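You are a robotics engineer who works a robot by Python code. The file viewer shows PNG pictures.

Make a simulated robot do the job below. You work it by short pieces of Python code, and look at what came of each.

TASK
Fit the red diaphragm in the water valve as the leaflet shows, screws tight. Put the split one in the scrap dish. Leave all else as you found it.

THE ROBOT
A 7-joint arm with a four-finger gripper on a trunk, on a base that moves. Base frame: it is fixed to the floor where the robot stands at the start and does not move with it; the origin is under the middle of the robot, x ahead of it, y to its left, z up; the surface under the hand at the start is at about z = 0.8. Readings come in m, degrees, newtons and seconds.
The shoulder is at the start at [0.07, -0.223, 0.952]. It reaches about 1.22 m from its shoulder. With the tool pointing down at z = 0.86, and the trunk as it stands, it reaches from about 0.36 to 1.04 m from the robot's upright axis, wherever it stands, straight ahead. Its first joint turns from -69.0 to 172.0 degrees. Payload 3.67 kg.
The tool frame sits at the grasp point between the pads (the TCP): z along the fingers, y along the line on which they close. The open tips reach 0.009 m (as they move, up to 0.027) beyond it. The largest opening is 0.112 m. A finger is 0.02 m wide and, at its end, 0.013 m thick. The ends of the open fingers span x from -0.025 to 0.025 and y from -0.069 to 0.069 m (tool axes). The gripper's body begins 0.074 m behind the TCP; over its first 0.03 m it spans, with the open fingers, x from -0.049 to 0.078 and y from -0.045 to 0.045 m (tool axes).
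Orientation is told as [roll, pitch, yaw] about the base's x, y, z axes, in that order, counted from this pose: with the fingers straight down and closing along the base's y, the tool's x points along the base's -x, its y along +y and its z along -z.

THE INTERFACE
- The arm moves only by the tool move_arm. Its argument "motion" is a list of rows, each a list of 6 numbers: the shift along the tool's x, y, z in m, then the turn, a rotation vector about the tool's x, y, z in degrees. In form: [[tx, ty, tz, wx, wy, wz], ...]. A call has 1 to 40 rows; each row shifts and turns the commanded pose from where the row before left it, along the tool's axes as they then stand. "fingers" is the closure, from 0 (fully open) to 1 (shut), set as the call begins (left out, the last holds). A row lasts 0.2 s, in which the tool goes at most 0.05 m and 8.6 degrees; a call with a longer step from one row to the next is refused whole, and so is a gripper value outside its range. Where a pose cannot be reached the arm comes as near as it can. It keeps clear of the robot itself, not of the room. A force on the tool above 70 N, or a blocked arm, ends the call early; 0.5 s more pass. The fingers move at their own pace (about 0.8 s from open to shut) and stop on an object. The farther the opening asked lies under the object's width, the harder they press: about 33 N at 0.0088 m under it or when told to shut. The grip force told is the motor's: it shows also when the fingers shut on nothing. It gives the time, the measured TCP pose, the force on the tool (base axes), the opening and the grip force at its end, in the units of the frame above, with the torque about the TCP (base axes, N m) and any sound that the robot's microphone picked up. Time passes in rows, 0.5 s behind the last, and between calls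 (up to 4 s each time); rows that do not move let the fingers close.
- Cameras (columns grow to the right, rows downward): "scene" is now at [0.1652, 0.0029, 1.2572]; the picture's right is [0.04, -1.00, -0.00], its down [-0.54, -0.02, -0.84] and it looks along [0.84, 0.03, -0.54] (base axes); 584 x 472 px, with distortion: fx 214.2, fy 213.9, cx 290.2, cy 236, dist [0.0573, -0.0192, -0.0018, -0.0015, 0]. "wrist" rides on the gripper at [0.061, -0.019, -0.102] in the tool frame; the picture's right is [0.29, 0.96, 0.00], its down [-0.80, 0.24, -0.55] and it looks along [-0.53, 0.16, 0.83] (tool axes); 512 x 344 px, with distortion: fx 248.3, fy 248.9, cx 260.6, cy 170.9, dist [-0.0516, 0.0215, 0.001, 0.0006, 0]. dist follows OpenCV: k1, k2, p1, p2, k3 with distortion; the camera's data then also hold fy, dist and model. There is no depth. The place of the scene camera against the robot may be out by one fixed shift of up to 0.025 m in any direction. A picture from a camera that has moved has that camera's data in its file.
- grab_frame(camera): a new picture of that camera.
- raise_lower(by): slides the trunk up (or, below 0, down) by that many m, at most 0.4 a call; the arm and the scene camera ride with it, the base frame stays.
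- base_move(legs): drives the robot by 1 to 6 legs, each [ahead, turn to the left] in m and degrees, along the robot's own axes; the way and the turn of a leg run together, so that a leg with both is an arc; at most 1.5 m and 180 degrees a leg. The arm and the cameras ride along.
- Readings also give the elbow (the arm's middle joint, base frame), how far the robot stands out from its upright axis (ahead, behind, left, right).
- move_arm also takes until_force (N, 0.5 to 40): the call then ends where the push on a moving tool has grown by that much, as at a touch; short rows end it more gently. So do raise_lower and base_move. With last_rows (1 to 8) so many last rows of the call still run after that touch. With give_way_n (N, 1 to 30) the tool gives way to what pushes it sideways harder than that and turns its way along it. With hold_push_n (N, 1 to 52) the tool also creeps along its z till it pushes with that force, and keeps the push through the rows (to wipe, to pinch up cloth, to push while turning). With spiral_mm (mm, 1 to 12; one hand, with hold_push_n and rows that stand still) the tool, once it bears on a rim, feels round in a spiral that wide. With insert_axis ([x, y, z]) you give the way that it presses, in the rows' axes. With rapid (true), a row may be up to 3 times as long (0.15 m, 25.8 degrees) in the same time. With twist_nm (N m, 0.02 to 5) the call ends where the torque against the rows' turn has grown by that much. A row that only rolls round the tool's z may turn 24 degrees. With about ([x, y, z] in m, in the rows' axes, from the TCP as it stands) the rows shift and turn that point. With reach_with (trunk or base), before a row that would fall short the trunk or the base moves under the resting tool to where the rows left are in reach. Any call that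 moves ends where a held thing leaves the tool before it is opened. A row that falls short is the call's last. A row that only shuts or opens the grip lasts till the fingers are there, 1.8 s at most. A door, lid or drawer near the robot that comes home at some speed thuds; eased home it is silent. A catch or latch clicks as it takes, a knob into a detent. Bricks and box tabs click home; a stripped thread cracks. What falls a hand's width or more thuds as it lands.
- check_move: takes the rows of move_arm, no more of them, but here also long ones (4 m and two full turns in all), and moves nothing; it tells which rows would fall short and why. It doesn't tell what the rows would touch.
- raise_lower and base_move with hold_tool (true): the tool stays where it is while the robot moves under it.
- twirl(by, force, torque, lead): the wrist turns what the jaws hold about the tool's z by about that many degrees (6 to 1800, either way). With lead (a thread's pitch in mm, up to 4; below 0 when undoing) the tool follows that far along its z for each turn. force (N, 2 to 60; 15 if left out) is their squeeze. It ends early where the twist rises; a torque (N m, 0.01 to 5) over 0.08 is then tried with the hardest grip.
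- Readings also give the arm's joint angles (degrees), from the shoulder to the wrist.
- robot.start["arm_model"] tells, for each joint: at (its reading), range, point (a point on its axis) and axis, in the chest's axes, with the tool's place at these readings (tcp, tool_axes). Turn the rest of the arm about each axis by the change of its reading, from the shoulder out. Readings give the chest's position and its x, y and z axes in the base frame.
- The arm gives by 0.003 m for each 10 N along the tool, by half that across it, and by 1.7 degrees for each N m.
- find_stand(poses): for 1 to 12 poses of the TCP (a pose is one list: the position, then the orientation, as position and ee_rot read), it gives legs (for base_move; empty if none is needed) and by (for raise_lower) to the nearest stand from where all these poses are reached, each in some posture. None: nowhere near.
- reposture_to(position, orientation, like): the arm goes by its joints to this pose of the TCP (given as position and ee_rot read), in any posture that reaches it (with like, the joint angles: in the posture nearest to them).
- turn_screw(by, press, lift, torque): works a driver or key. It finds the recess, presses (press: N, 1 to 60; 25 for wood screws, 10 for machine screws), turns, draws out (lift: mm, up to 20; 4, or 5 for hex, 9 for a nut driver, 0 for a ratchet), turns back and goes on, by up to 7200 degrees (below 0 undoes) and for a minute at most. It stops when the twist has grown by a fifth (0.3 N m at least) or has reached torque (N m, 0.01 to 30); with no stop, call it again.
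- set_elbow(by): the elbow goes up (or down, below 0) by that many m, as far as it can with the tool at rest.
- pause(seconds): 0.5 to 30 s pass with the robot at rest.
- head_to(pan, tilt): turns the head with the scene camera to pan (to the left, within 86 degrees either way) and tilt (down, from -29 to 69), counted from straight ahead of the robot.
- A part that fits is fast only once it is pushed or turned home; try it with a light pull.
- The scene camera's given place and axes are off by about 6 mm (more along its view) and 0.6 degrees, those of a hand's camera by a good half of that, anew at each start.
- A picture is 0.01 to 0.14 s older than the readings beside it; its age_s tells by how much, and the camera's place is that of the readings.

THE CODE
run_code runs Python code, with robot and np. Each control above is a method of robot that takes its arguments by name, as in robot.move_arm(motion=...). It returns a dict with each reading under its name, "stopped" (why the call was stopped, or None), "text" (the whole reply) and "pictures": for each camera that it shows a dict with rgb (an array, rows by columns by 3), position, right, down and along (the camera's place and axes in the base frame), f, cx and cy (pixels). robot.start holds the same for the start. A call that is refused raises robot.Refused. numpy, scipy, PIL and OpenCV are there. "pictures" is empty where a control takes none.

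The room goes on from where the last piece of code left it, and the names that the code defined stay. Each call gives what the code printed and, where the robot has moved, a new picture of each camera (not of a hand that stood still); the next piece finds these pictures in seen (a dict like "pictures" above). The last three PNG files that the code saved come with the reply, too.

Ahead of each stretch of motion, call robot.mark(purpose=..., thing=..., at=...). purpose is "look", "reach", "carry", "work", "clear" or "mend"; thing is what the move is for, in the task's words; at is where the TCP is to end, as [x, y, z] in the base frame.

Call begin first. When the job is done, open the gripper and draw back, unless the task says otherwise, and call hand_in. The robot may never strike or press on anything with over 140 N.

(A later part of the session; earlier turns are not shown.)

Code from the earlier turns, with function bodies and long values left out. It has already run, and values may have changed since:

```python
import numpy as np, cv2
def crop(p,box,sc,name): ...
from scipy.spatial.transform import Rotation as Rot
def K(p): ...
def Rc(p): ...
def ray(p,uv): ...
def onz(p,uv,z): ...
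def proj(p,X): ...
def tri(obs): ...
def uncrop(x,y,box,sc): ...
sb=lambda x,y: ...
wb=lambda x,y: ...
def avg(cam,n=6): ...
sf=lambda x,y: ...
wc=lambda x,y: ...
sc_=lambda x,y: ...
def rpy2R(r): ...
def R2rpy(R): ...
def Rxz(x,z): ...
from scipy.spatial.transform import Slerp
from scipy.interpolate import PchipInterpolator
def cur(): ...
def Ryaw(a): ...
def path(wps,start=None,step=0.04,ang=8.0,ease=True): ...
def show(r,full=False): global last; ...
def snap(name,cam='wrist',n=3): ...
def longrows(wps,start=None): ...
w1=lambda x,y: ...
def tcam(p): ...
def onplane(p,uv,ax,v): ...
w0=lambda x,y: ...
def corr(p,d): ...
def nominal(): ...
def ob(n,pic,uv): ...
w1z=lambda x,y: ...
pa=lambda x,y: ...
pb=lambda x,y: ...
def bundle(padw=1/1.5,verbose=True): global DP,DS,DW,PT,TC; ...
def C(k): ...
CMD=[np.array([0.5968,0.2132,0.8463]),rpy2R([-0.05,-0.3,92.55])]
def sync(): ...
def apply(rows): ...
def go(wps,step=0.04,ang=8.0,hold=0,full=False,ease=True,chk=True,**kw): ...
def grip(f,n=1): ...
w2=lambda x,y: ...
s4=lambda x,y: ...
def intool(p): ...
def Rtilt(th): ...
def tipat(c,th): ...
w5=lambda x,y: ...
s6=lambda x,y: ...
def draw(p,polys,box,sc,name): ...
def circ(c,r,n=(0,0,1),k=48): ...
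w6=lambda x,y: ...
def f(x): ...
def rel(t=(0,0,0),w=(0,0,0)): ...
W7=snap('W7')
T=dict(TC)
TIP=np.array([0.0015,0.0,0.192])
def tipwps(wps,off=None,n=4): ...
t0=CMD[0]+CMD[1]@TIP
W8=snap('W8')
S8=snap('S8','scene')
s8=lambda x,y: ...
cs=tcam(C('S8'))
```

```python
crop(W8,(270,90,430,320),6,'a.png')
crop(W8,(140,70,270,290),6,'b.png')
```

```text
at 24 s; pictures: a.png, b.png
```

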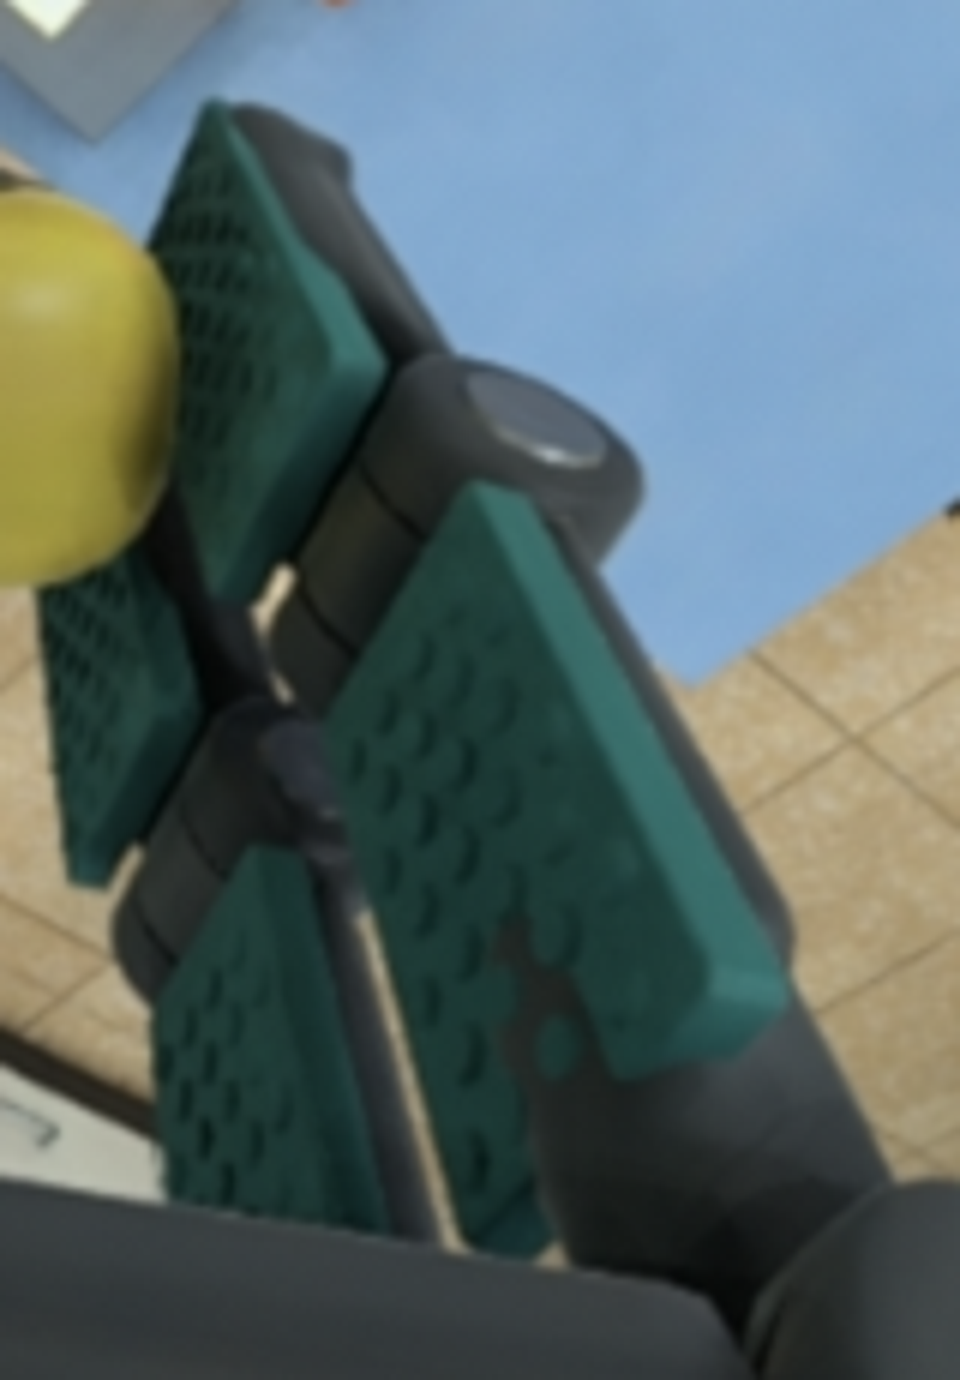

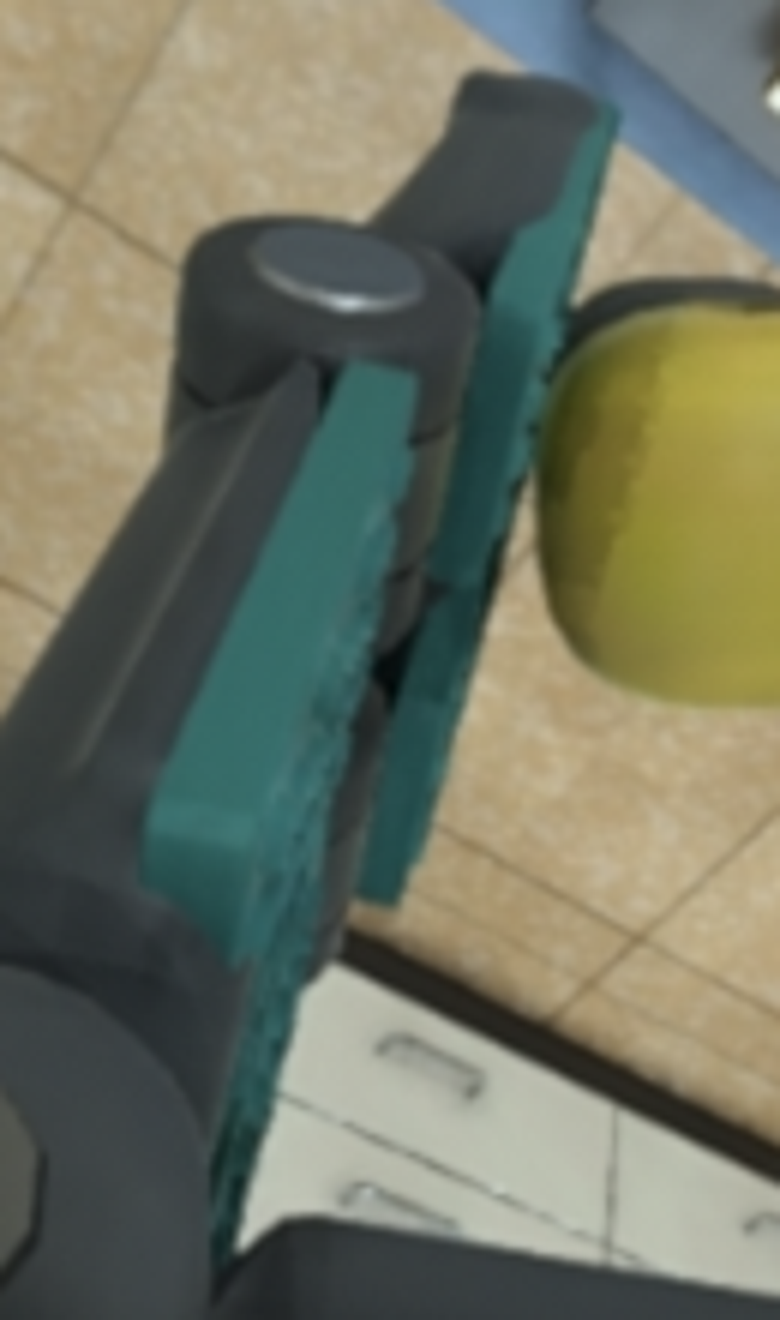

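```python
qa=lambda x,y:uncrop(x,y,(270,90),6);qb=lambda x,y:uncrop(x,y,(140,70),6)
for n,a,X in [('tip',(210,100),.025),('dist rear',(331,365),.025),('dist rear in',(212,598),.005),('dist2 rear',(156,706),-.005),('dist2 rear out',(70,880),-.025),('prox front',(470,487),.025),('prox front in',(325,722),.005),('prox rear',(708,992),.025),('prox rear in',(470,1243),.005),('prox2 front',(247,848),-.005),('prox2 front out',(156,1005),-.025)]:
    print('+',n,onplane(TC,qa(*a),0,X).round(4))
for n,a,X in [('tip',(622,108),.025),('dist rear',(540,318),.025),('dist rear in',(478,585),.005),('dist2 rear out',(402,905),-.025),('prox front',(417,375),.025),('prox rear',(255,835),.025)]:
    print('-',n,onplane(TC,qb(*a),0,X).round(4))
w8=lambda x,y:uncrop(x,y,(200,0),7)
ob('pNR','W8',w8(271,512));ob('pFR','W8',w8(601,798));ob('pFL','W8',w8(1130,260));ob('pin','W8',w8(749,471));ob('scrL','W8',w8(899,226))
ob('eRN','W8',w8(471,606));ob('eRF','W8',w8(549,679));ob('eLN','W8',w8(898,127));ob('eLF','W8',w8(976,216))
ob('eRN','W4',w1(1331,346));ob('eRF','W4',w1(1411,380));ob('eLF','W0',wc(448,180));ob('eRN','W6',w1(1128,272));ob('eRF','W6',w1(1188,291))
ob('scrR','W8',w8(550,604));ob('scrR','W6',w1(1145,254));ob('scrR','W4',w1(1428,322))
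ob('pin','S8',s8(459,466));ob('pNR','S8',s8(736,851));ob('pFL','S8',s8(75,604))
bundle()
```

```text
+ tip [0.025  0.0162 0.0244]
+ dist rear [ 0.025   0.0165 -0.0217]
+ dist rear in [ 0.005   0.0176 -0.0192]
+ dist2 rear [-0.005   0.0174 -0.0195]
+ dist2 rear out [-0.025   0.018  -0.0184]
+ prox front [ 0.025   0.0224 -0.0322]
+ prox front in [ 0.005   0.0236 -0.0296]
+ prox rear [ 0.025   0.0213 -0.0653]
+ prox rear in [ 0.005   0.023  -0.0635]
+ prox2 front [-0.005   0.0222 -0.0316]
+ prox2 front out [-0.025  0.024 -0.029]
- tip [ 0.025  -0.0163  0.0245]
- dist rear [ 0.025  -0.0183 -0.0206]
- dist rear in [ 0.005  -0.018  -0.0185]
- dist2 rear out [-0.025  -0.0178 -0.0184]
- prox front [ 0.025  -0.0234 -0.0313]
- prox rear [ 0.025  -0.0228 -0.0645]
DW [ 0.4 -1.3  4.7] [-0.21  0.06 -0.07] DS [ 4.4 10.8  9. ] [-0.14 -0.07  0.36] cost 21.9
tips {'h': np.float64(0.0245), 'o': np.float64(0.0079)} [0.0001 0.0002] cam in tool [ 0.0595 -0.0178 -0.0975]
dtip [0.604  0.0497 0.8143]
knob [0.6638 0.2051 0.8245]
bFL [0.6994 0.2608 0.8084]
bFR [ 0.7195 -0.0662  0.8065]
bNL [0.5017 0.2509 0.8074]
st1 [0.5312 0.1721 0.814 ]
st2 [0.5299 0.2023 0.8134]
hole [0.5966 0.2377 0.8411]
scrL [ 0.6414 -0.2188  0.862 ]
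pFL [ 0.6897 -0.1871  0.8161]
corner [ 0.4796 -0.3672  0.7985]
bNR [ 0.5201 -0.0781  0.8064]
pin [ 0.6409 -0.2615  0.9051]
pNR [ 0.5957 -0.3369  0.8133]
pFR [ 0.6912 -0.3346  0.8179]
hole2 [ 0.5364 -0.3918  0.8317]
tip2 [ 0.5354 -0.2024  0.807 ]
eRN [ 0.6339 -0.3143  0.8584]
eRF [ 0.6523 -0.3143  0.859 ]
eLF [ 0.651  -0.2086  0.8603]
scrR [ 0.6413 -0.3049  0.8629]
at 24 s; pictures: none, as the robot has not moved
```

```python
robot.mark(purpose='mend',thing='screwdriver that swung in the grip',at=[0.472,-0.28,0.978])
cs=tcam(C('S8'));print(onplane(cs,s8(876,474),1,0).round(4))
e=np.array([np.cos(np.radians(3)),np.sin(np.radians(3)),0]);EF=np.array([0.475,-0.28,0.978])
go([(EF-0.06*e+[0,0,0.07],Ryaw(-8)),(EF-0.085*e+[0,0,0.025],Ryaw(3)),(EF-0.085*e,Ryaw(3))],hold=1)
S9=snap('S9','scene');crop(S9,(380,230,584,400),6,'a.png')
```

```text
[-0.0667  0.      0.1894]
{'t': 27.0, 'position': [0.3909, -0.2846, 0.9793], 'ee_rot': [-0.3, -0.1, 3.3], 'ft_force': [0.0, -0.3, -0.4], 'torque': [0.02, 0.01, 0.02], 'opening': 0.0328, 'gripper_force': 32.9, 'joint angles': [152.3, 71.5, 63.7, 140.0, -53.0, -97.9, 63.3], 'elbow': [0.1745, -0.7023, 1.1135]} {'stopped': None, "joints allow a turn about the tool's z of": [110.0, -240.0]}
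  err mm [ 0.8 -0.2  1.3] deg [-0.3 -0.1  0.3]
at 27 s; pictures: scene, wrist, a.png
```

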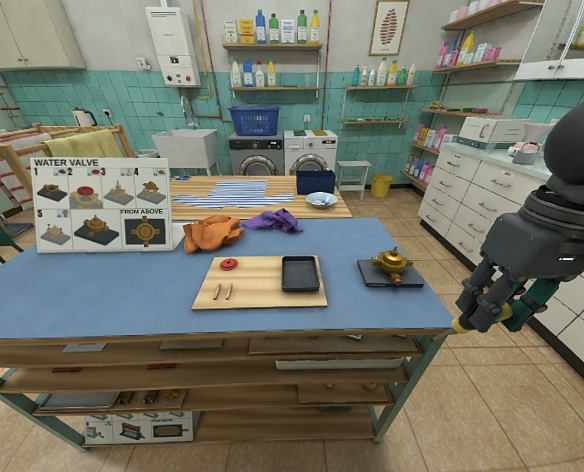

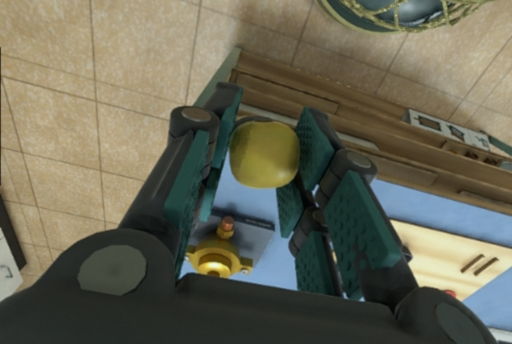

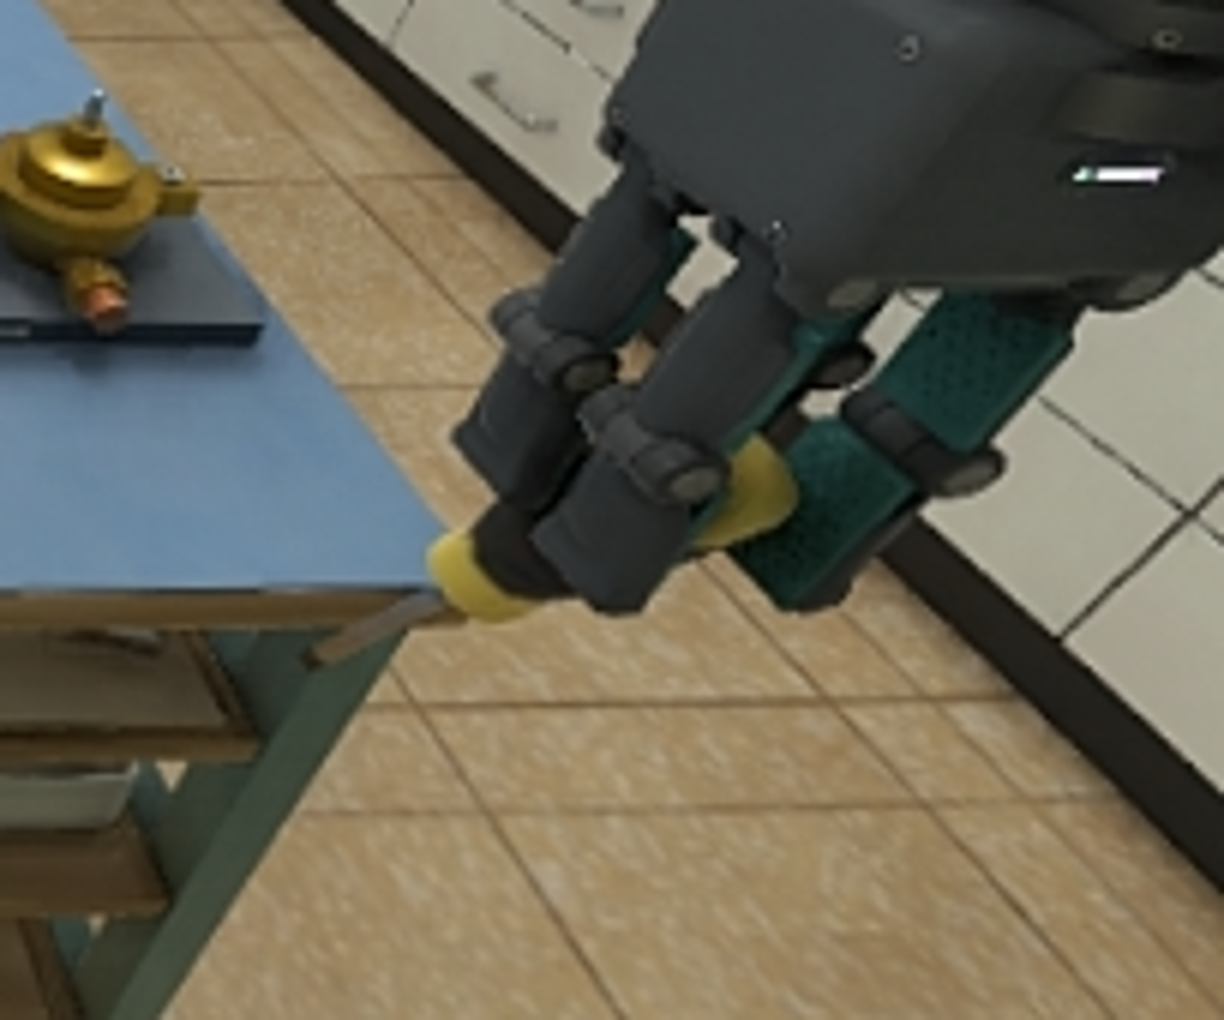

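```python
s9=lambda x,y:uncrop(x,y,(380,230),6)
tp,res=tri([(tcam(C('S8')),s8(876,474)),(tcam(C('S9')),s9(304,664))]);print('tip in tool',tp,res,'base',(CMD[0]+CMD[1]@tp).round(4))
print(onplane(tcam(C('S9')),s9(304,664),1,0).round(4))
```

```text
tip in tool [-0.056  -0.0053  0.183 ] [array([-0.2,  0.1]), array([ 0.1, -0.2])] base [ 0.4463 -0.2868  0.795 ]
[-0.0512  0.      0.1755]
at 27 s; pictures: none, as the robot has not moved
```

```python
EF[2]=0.970
go([(EF-0.072*e,None),(EF-0.022*e+[0,0,0.003],None)],step=0.008,hold=3,until_force=10)
W10=snap('W10');S10=snap('S10','scene');crop(S10,(380,230,584,400),6,'a.png')
def ovl(W,name='b.png'):
    T=dict(TC);T['rgb']=W['rgb']
    draw(T,[(circ([0,0,z],r),(255,0,0)) for z,r in[(-0.002,0.016),(0.039,0.016),(0.081,0.0128)]]+[(np.array([[0,0,z] for z in np.linspace(-0.016,0.192,20)]),(0,255,0))],(180,50,340,230),7,name)
ovl(W10)
```

```text
{'t': 30.4, 'position': [0.454, -0.2811, 0.9736], 'ee_rot': [-0.3, -0.1, 3.2], 'ft_force': [-0.3, -0.2, -0.4], 'torque': [-0.01, 0.1, 0.0], 'opening': 0.0328, 'gripper_force': 32.6, 'joint angles': [147.0, 67.3, 62.5, 134.1, -57.7, -95.1, 59.8], 'elbow': [0.2126, -0.6891, 1.1347]} {'stopped': None, 'mean force': [-0.48, 0.11, -0.49], "joints allow a turn about the tool's z of": [120.0, -240.0]}
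  err mm [1.  0.1 0.6] deg [-0.3 -0.1  0.2]
at 30 s; pictures: scene, wrist, a.png, b.png
```

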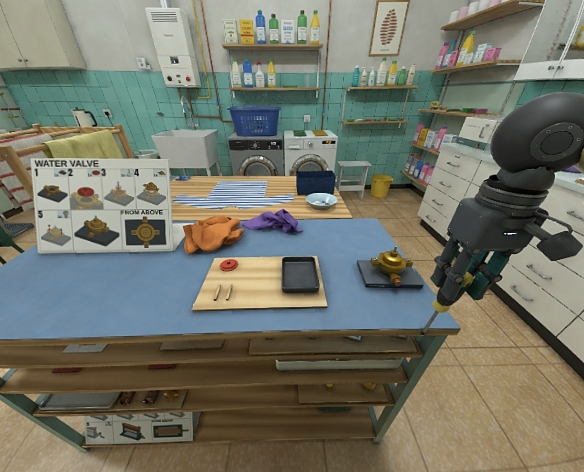

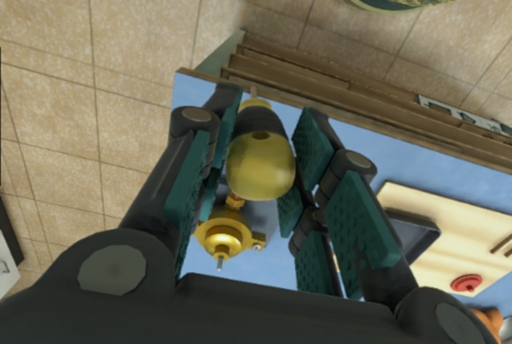

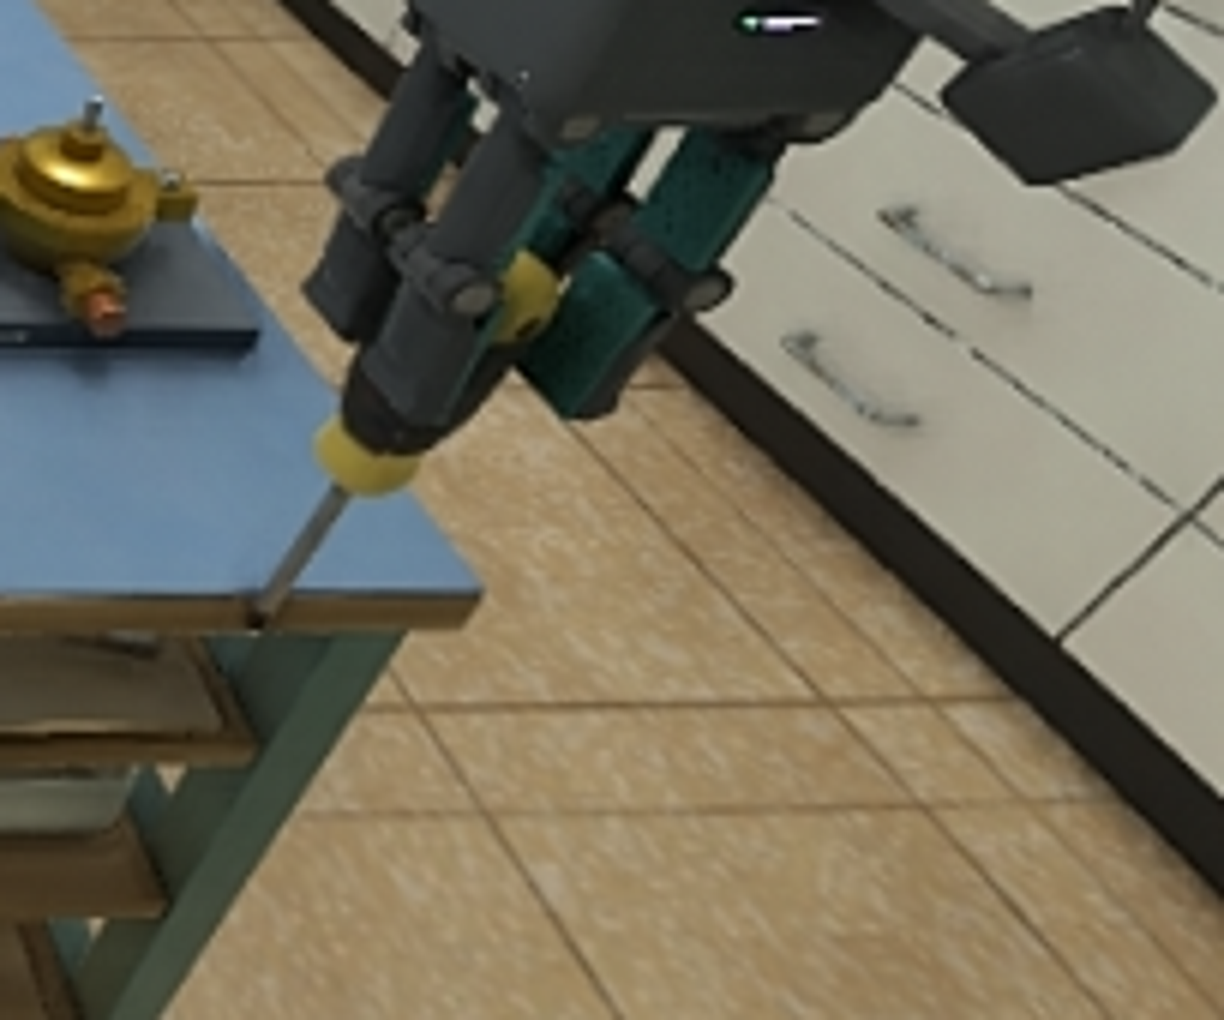

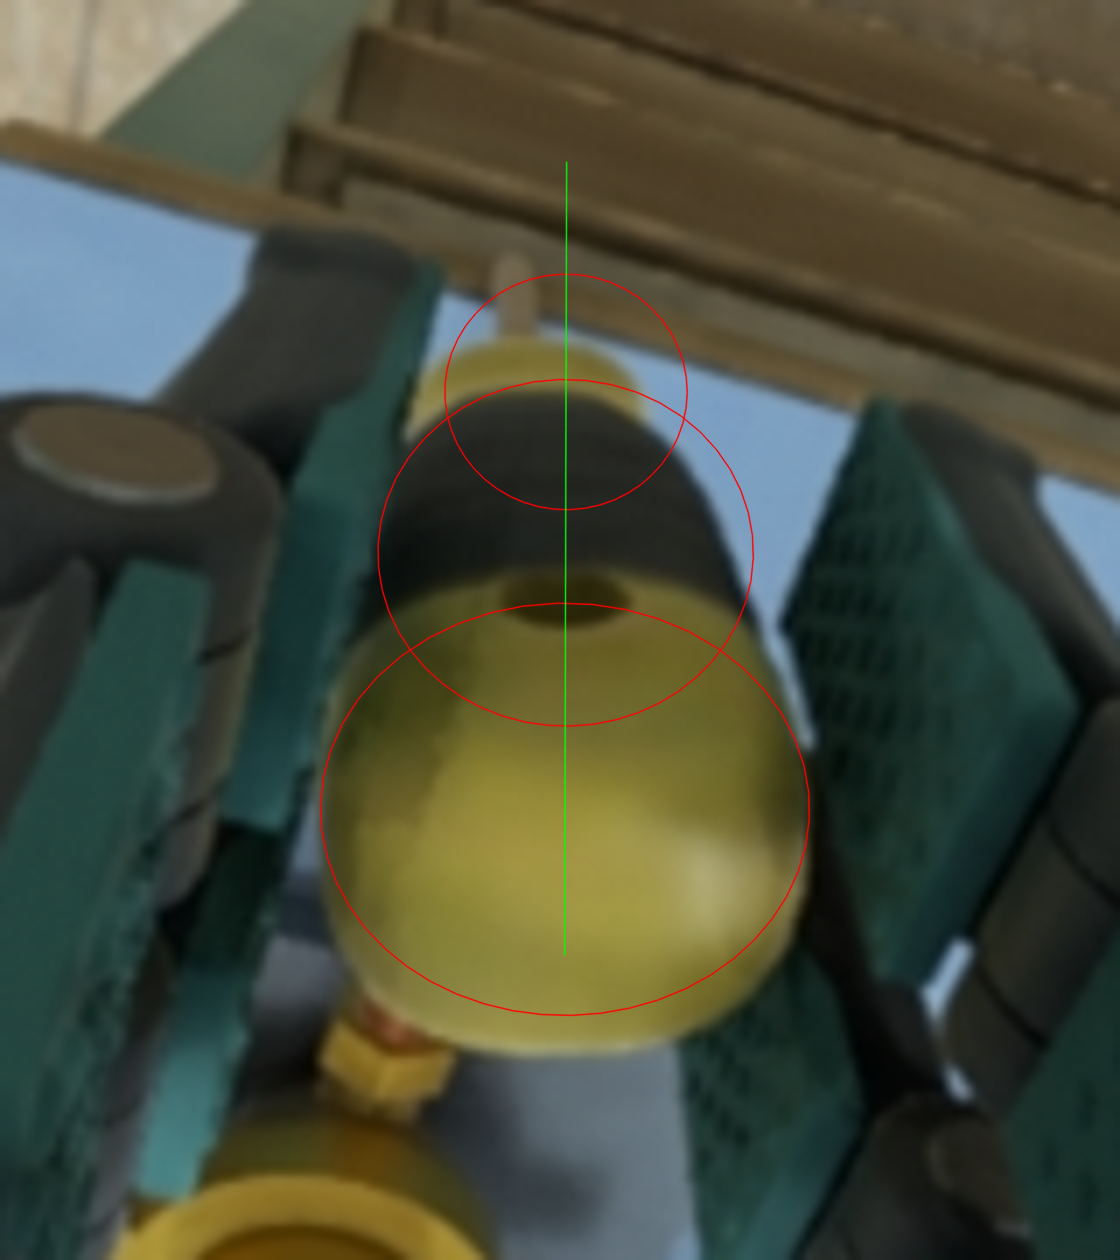

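```python
o7=lambda x,y:uncrop(x,y,(180,50),7)
print('now',onplane(TC,o7(511,252),2,0.192).round(4),'first grip',onplane(TC,o7(566,148),2,0.192).round(4))
print(tri([(TC,o7(511,252)),(tcam(C('S10')),s9(252,630))]))
```

```text
now [-0.0163 -0.0045  0.192 ] first grip [ 0.0019 -0.0006  0.192 ]
(array([-0.016 , -0.0046,  0.1913]), [array([-0. , -0.1]), array([-0. , -0.1])])
at 30 s; pictures: none, as the robot has not moved
```

```python
go([(CMD[0]+0.0155*e,None)],step=0.004,hold=5,until_force=10)
W11=snap('W11');S11=snap('S11','scene');ovl(W11);crop(S11,(380,230,584,400),6,'a.png')
```

```text
{'t': 32.6, 'position': [0.4691, -0.2798, 0.9744], 'ee_rot': [-0.1, 0.1, 3.2], 'ft_force': [-1.1, 0.6, -0.6], 'torque': [-0.02, 0.12, 0.04], 'opening': 0.0326, 'gripper_force': 32.6, 'joint angles': [146.3, 66.2, 62.0, 132.4, -58.2, -94.6, 58.7], 'elbow': [0.2174, -0.6832, 1.1378]} {'stopped': None, 'mean force': [-0.76, 0.15, -0.86], "joints allow a turn about the tool's z of": [120.0, -230.0]}
  err mm [0.6 0.5 1.4] deg [-0.1  0.1  0.2]
at 33 s; pictures: scene, wrist, b.png, a.png
```

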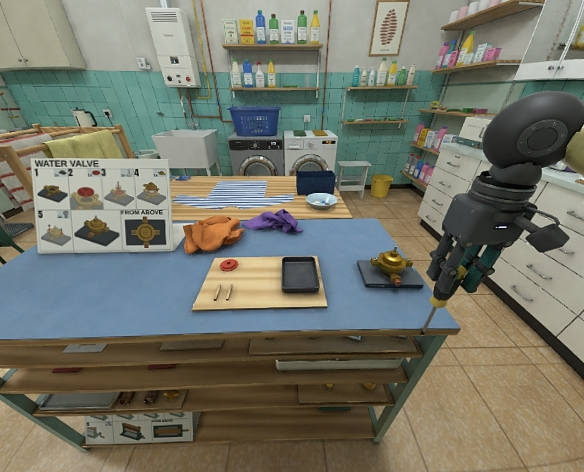

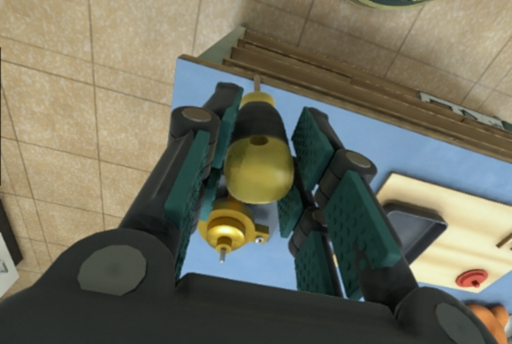

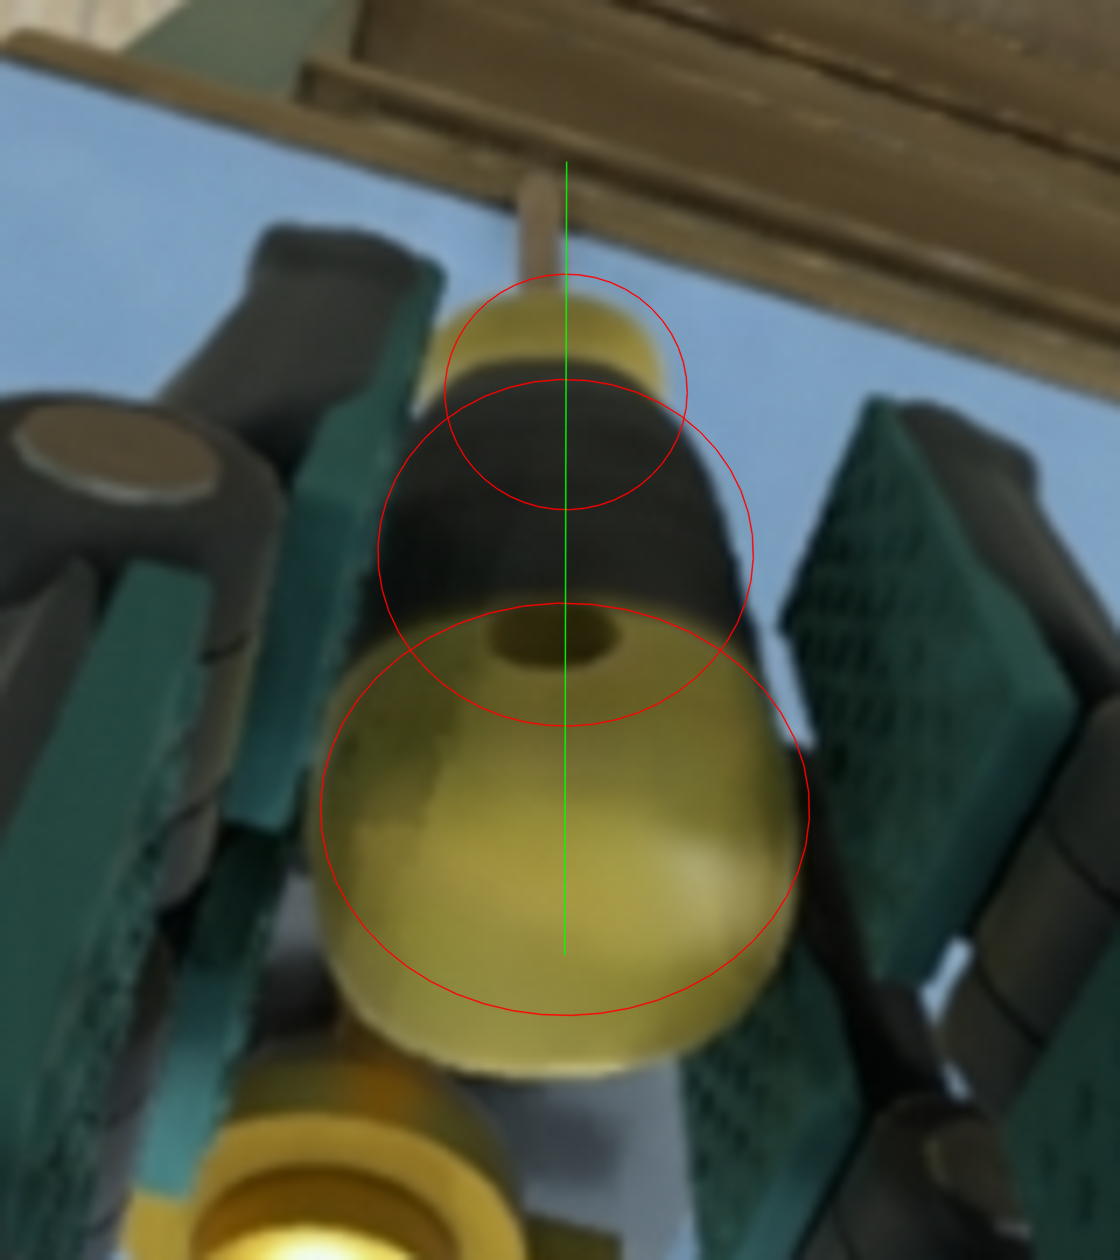

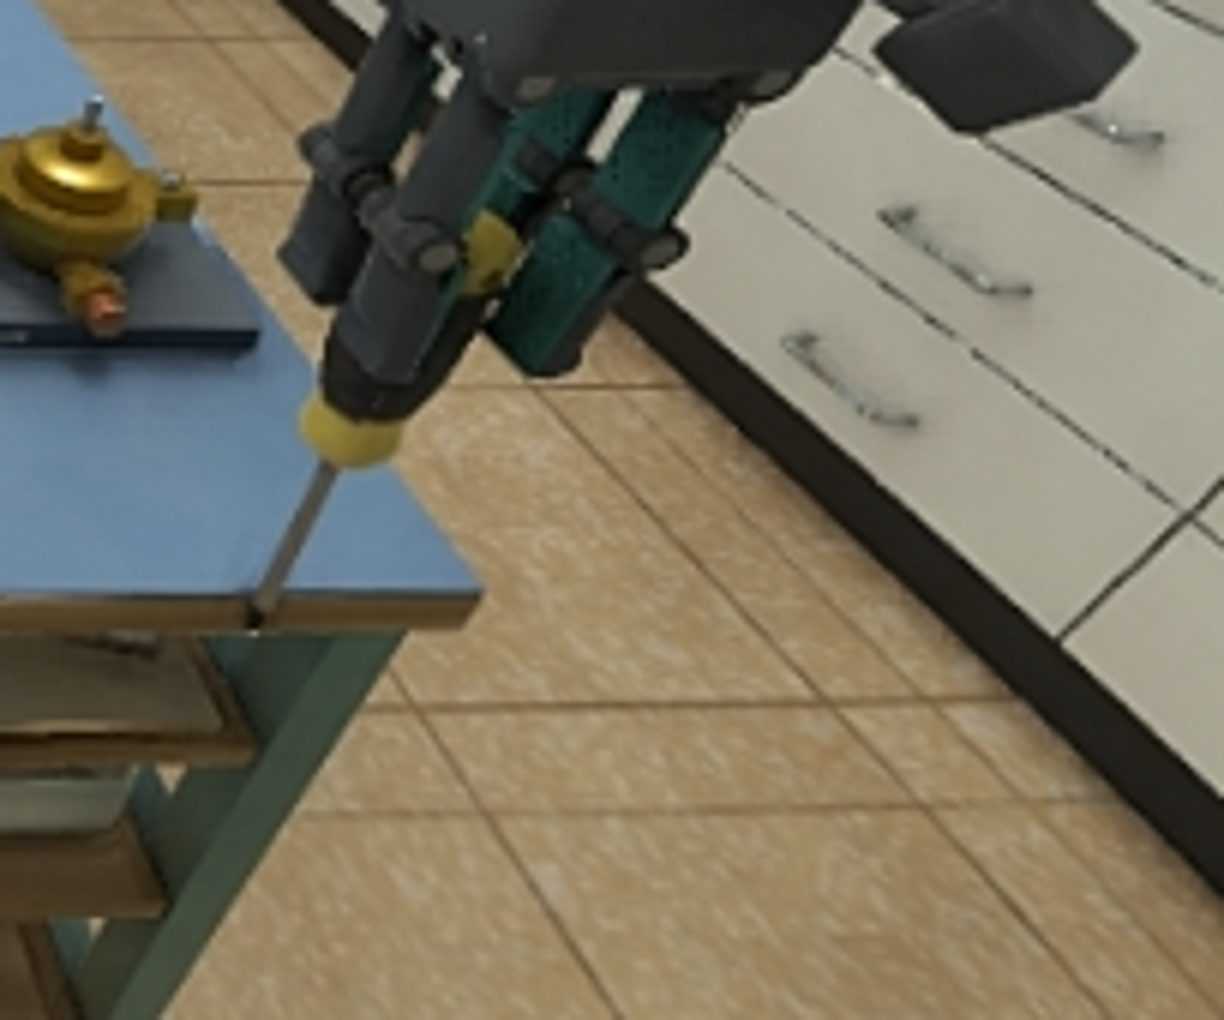

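```python
TIP=onplane(TC,o7(539,174),2,0.1915);print(TIP)
robot.mark(purpose='carry',thing='screwdriver to the right screw',at=[0.641,-0.302,1.061])
go([(CMD[0]-0.004*e+[0,0,0.015],None),([0.475,-0.285,1.04],None),([0.57,-0.31,1.078],None),([0.640,-0.314,1.068],Ryaw(3))],hold=2)
W12=snap('W12',n=5);S12=snap('S12','scene',6);crop(W12,(225,35,335,115),12,'a.png');crop(S12,(365,225,435,285),14,'b.png')
```

```text
[-0.00304408 -0.00361424  0.1915    ]
{'t': 34.8, 'position': [0.6397, -0.3141, 1.0698], 'ee_rot': [-0.2, -0.1, 3.2], 'ft_force': [-0.5, -0.7, -0.6], 'torque': [0.01, -0.01, 0.02], 'opening': 0.0326, 'gripper_force': 33.2, 'joint angles': [142.1, 54.4, 62.2, 104.7, -58.8, -98.9, 42.2], 'elbow': [0.2879, -0.6274, 1.1972]} {'stopped': None, 'mean force': [0.68, 0.34, -0.92], "joints allow a turn about the tool's z of": [150.0, -220.0]}
  err mm [-0.3 -0.1  1.8] deg [-0.2 -0.1  0.2]
at 35 s; pictures: scene, wrist, a.png, b.png
```

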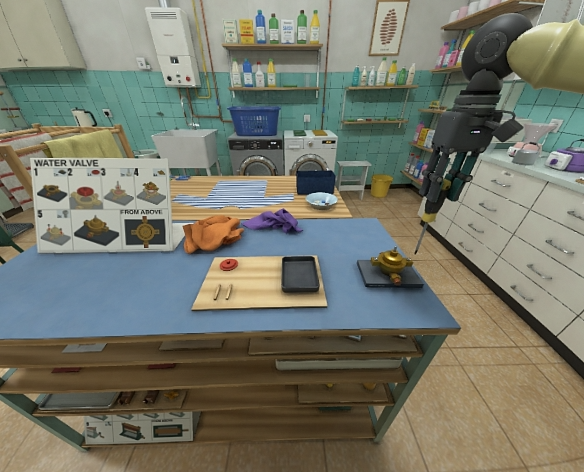

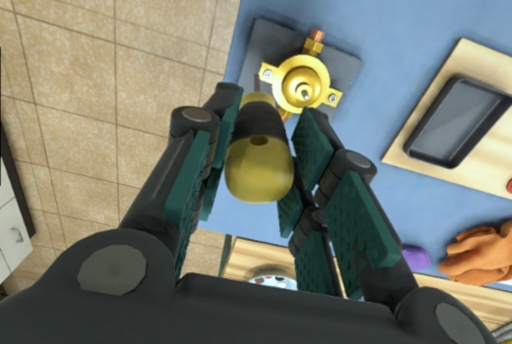

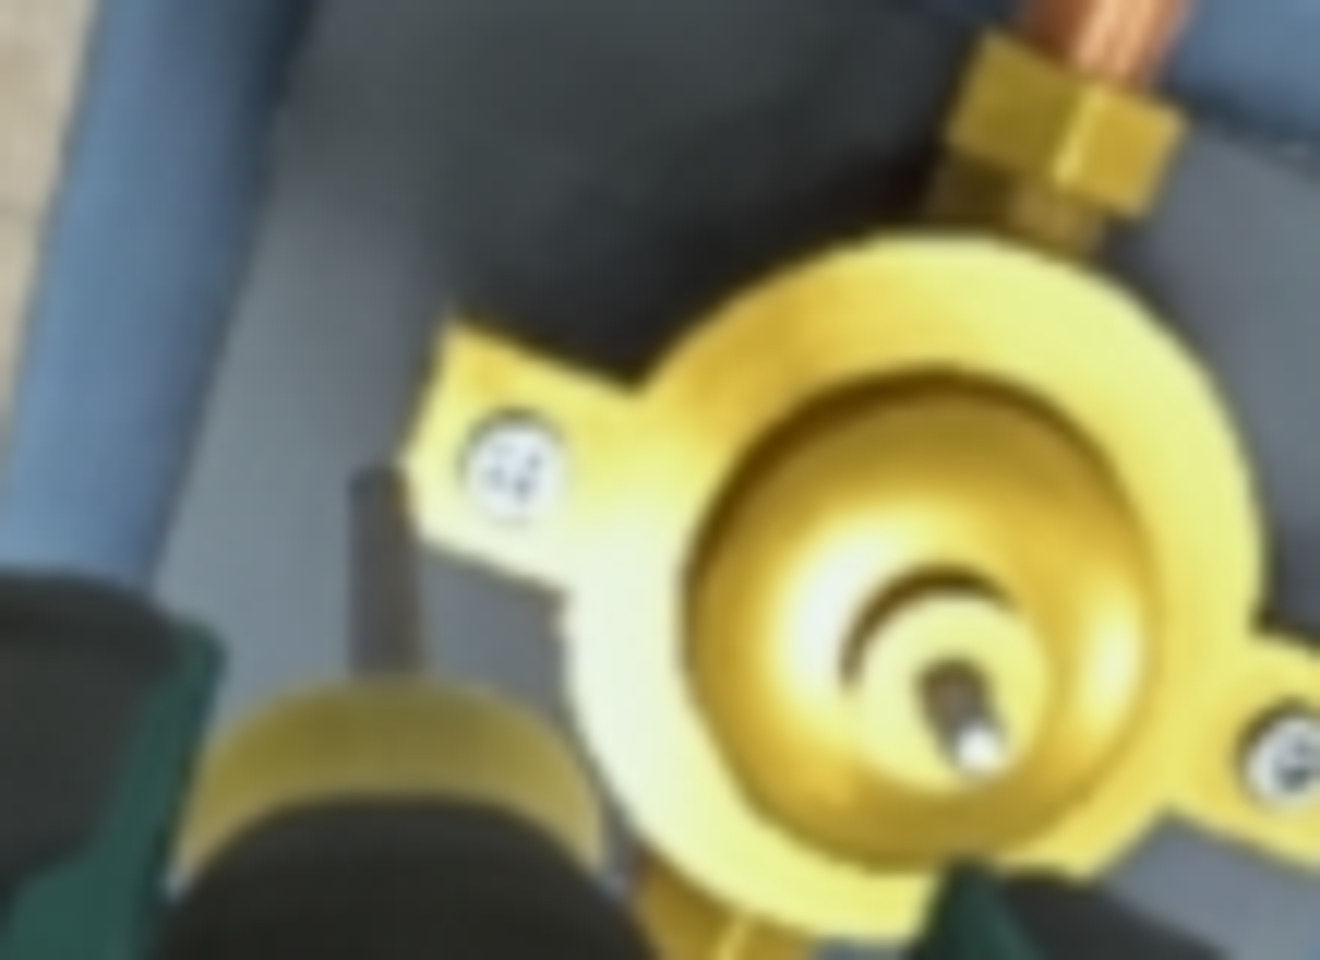

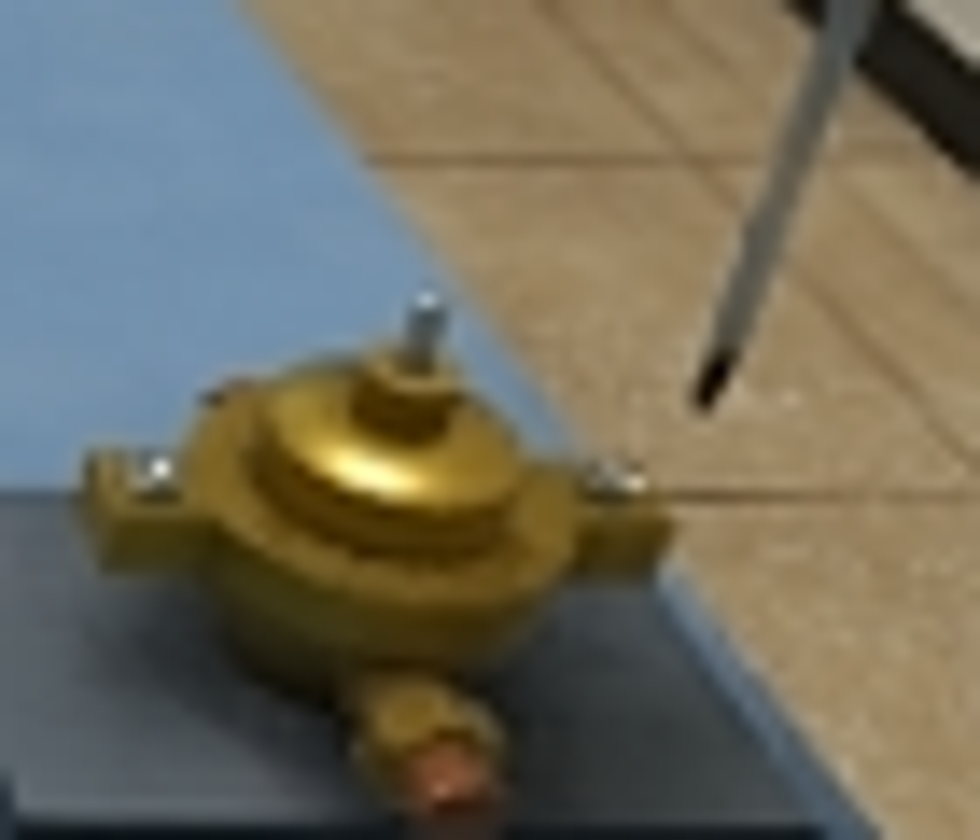

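```python
w12=lambda x,y:uncrop(x,y,(225,35),12);s12=lambda x,y:uncrop(x,y,(365,225),14)
ob('scrR','W12',w12(516,472));ob('scrL','W12',w12(1297,762));ob('pin','W12',w12(977,750));ob('eRN','W12',w12(450,320))
ob('pin','S12',s12(428,303));ob('scrR','S12',s12(616,478));ob('scrL','S12',s12(155,473))
bundle(verbose=False)
for n in('scrR','scrL','pin','eRN','eRF','corner'):print(n,PT[n].round(4))
print('edge in tool (W11)',onplane(TC,o7(545,222),2,0.175).round(4),'vis tip W11',onplane(TC,o7(539,174),2,0.1915).round(4))
c=C('W12');cs=C('S12')
X,res=tri([(c,w12(378,462)),(cs,s12(699,414))]);print('tip',X,res)
print('tip tool',onplane(TC,w12(378,462),2,0.1915).round(4))
print('screw tool',onplane(TC,w12(516,472),2,1.069-0.8635).round(4), 'L',onplane(TC,w12(1297,762),2,1.069-0.8635).round(4))
print('cam-derived tcp',(c['position']-W12['Rt']@TC['position']).round(4))
ovl(W12)
```

```text
scrR [ 0.6412 -0.3051  0.8626]
scrL [ 0.641  -0.2186  0.8623]
pin [ 0.6409 -0.2615  0.9048]
eRN [ 0.6333 -0.3146  0.8584]
eRF [ 0.652  -0.3145  0.8588]
corner [ 0.4796 -0.3672  0.7984]
edge in tool (W11) [-0.0059 -0.0016  0.175 ] vis tip W11 [-0.0029 -0.0036  0.1915]
tip [ 0.6425 -0.3182  0.8777] [array([0.1, 0.3]), array([0.1, 0.1])]
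tip tool [-0.0016 -0.0046  0.1915]
screw tool [-0.0016  0.0092  0.2055] L [-0.0054  0.0949  0.2055]
cam-derived tcp [ 0.6396 -0.3139  1.0699]
at 35 s; pictures: b.png
```

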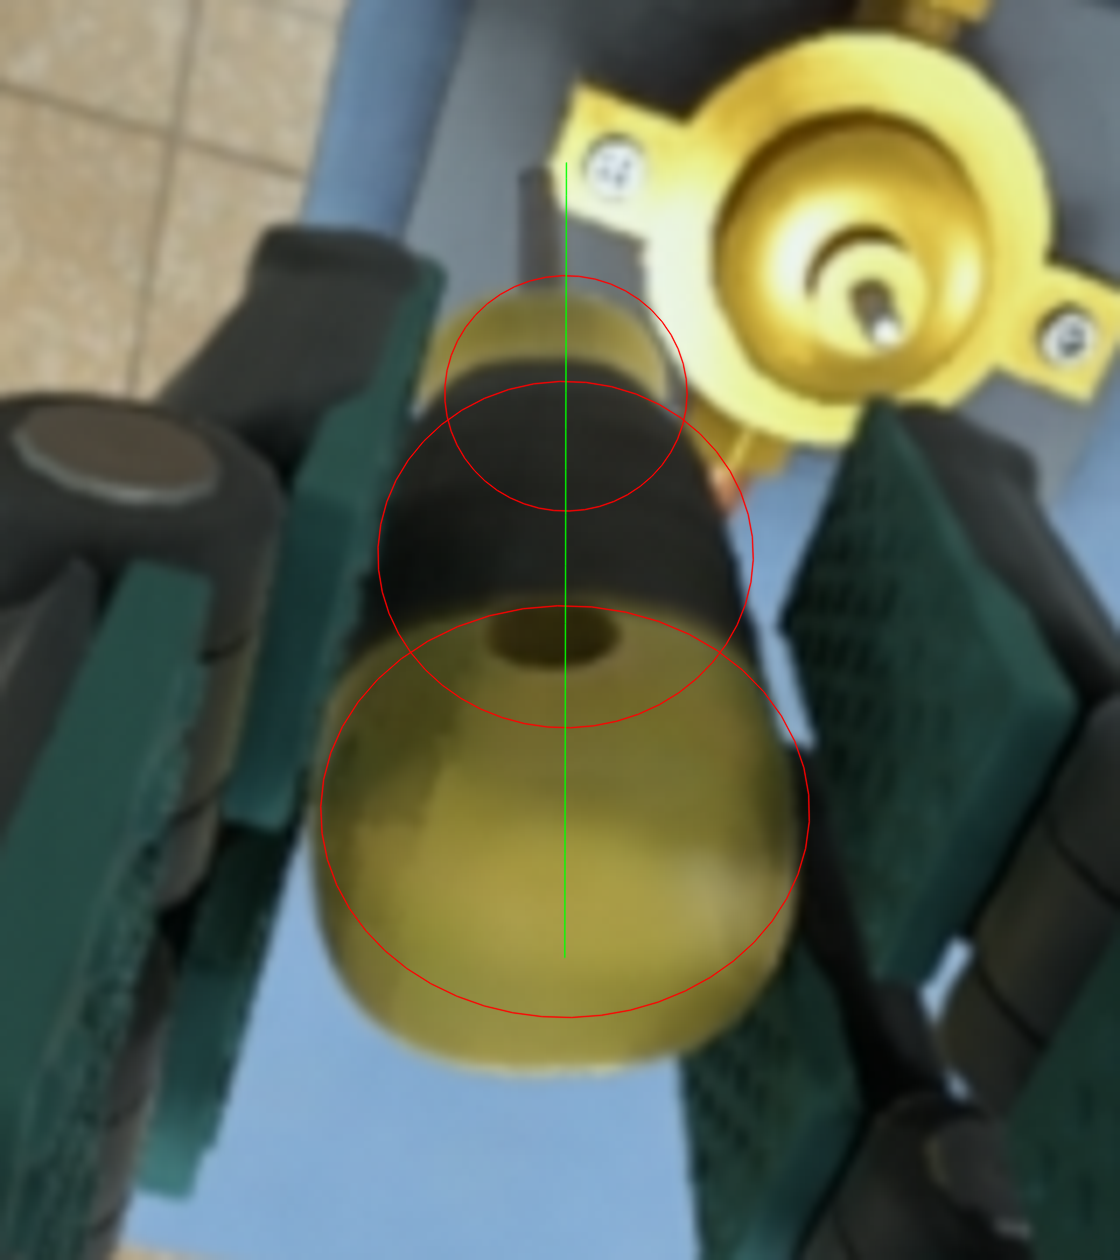

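```python
TIP=np.array([-0.0023,-0.0044,0.1915])
go([rel((0.0007,0.0136,0.008))],step=0.008,hold=1)
W13=snap('W13');crop(W13,(225,35,335,115),12,'a.png')
AT_R=(CMD[0].copy(),CMD[1].copy())
robot.mark(purpose='work',thing='right screw of the water valve',at=CMD[0].round(3).tolist())
r=show(robot.turn_screw(by=-1080,press=10,lift=4,torque=1.5),True);sync()
W14=snap('W14');S14=snap('S14','scene',6);crop(W14,(205,15,345,125),9,'b.png');crop(S14,(365,225,435,285),14,'c.png')
```

```text
{'t': 35.7, 'position': [0.6378, -0.3002, 1.0622], 'ee_rot': [-0.3, -0.1, 3.2], 'ft_force': [0.5, 1.3, -0.4], 'torque': [0.0, 0.04, 0.01], 'opening': 0.0326, 'gripper_force': 32.3, 'joint angles': [141.8, 53.6, 62.0, 105.6, -58.5, -97.7, 43.4], 'elbow': [0.2913, -0.6215, 1.2013]} {'stopped': None, "joints allow a turn about the tool's z of": [150.0, -220.0]}
  err mm [-0.8  0.3  2.2] deg [-0.3 -0.1  0.2]
t: 85.2
position: [0.6472, -0.3117, 1.0499]
ee_rot: [3.4, 0.7, 177.9]
ft_force: [-0.2, -0.4, -0.9]
torque: [0.0, 0.01, 0.01]
opening: 0.0326
gripper_force: 32.8
joint angles: [152.7, 47.8, 44.4, 105.9, -55.3, -89.9, -136.9]
elbow: [0.2604, -0.589, 1.2668]
trunk travel left (down, up): [-0.398, 0.442]
robot x, y, heading: [-0.0006, -0.0012, -0.3]
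stands out: [0.733, 0.28, 0.3, 0.689]
chest position: [0.0006, -0.0018, 0.9502]
chest axes: [[1.0, 0.0, -0.0002], [0.0, 1.0, 0.0006], [0.0002, -0.0006, 1.0]]
head pan, tilt: [2.2, 32.9]
turned: -47.0
stopped: the bit has slid off the head
at 85 s; pictures: scene, wrist, a.png, b.png, c.png
```

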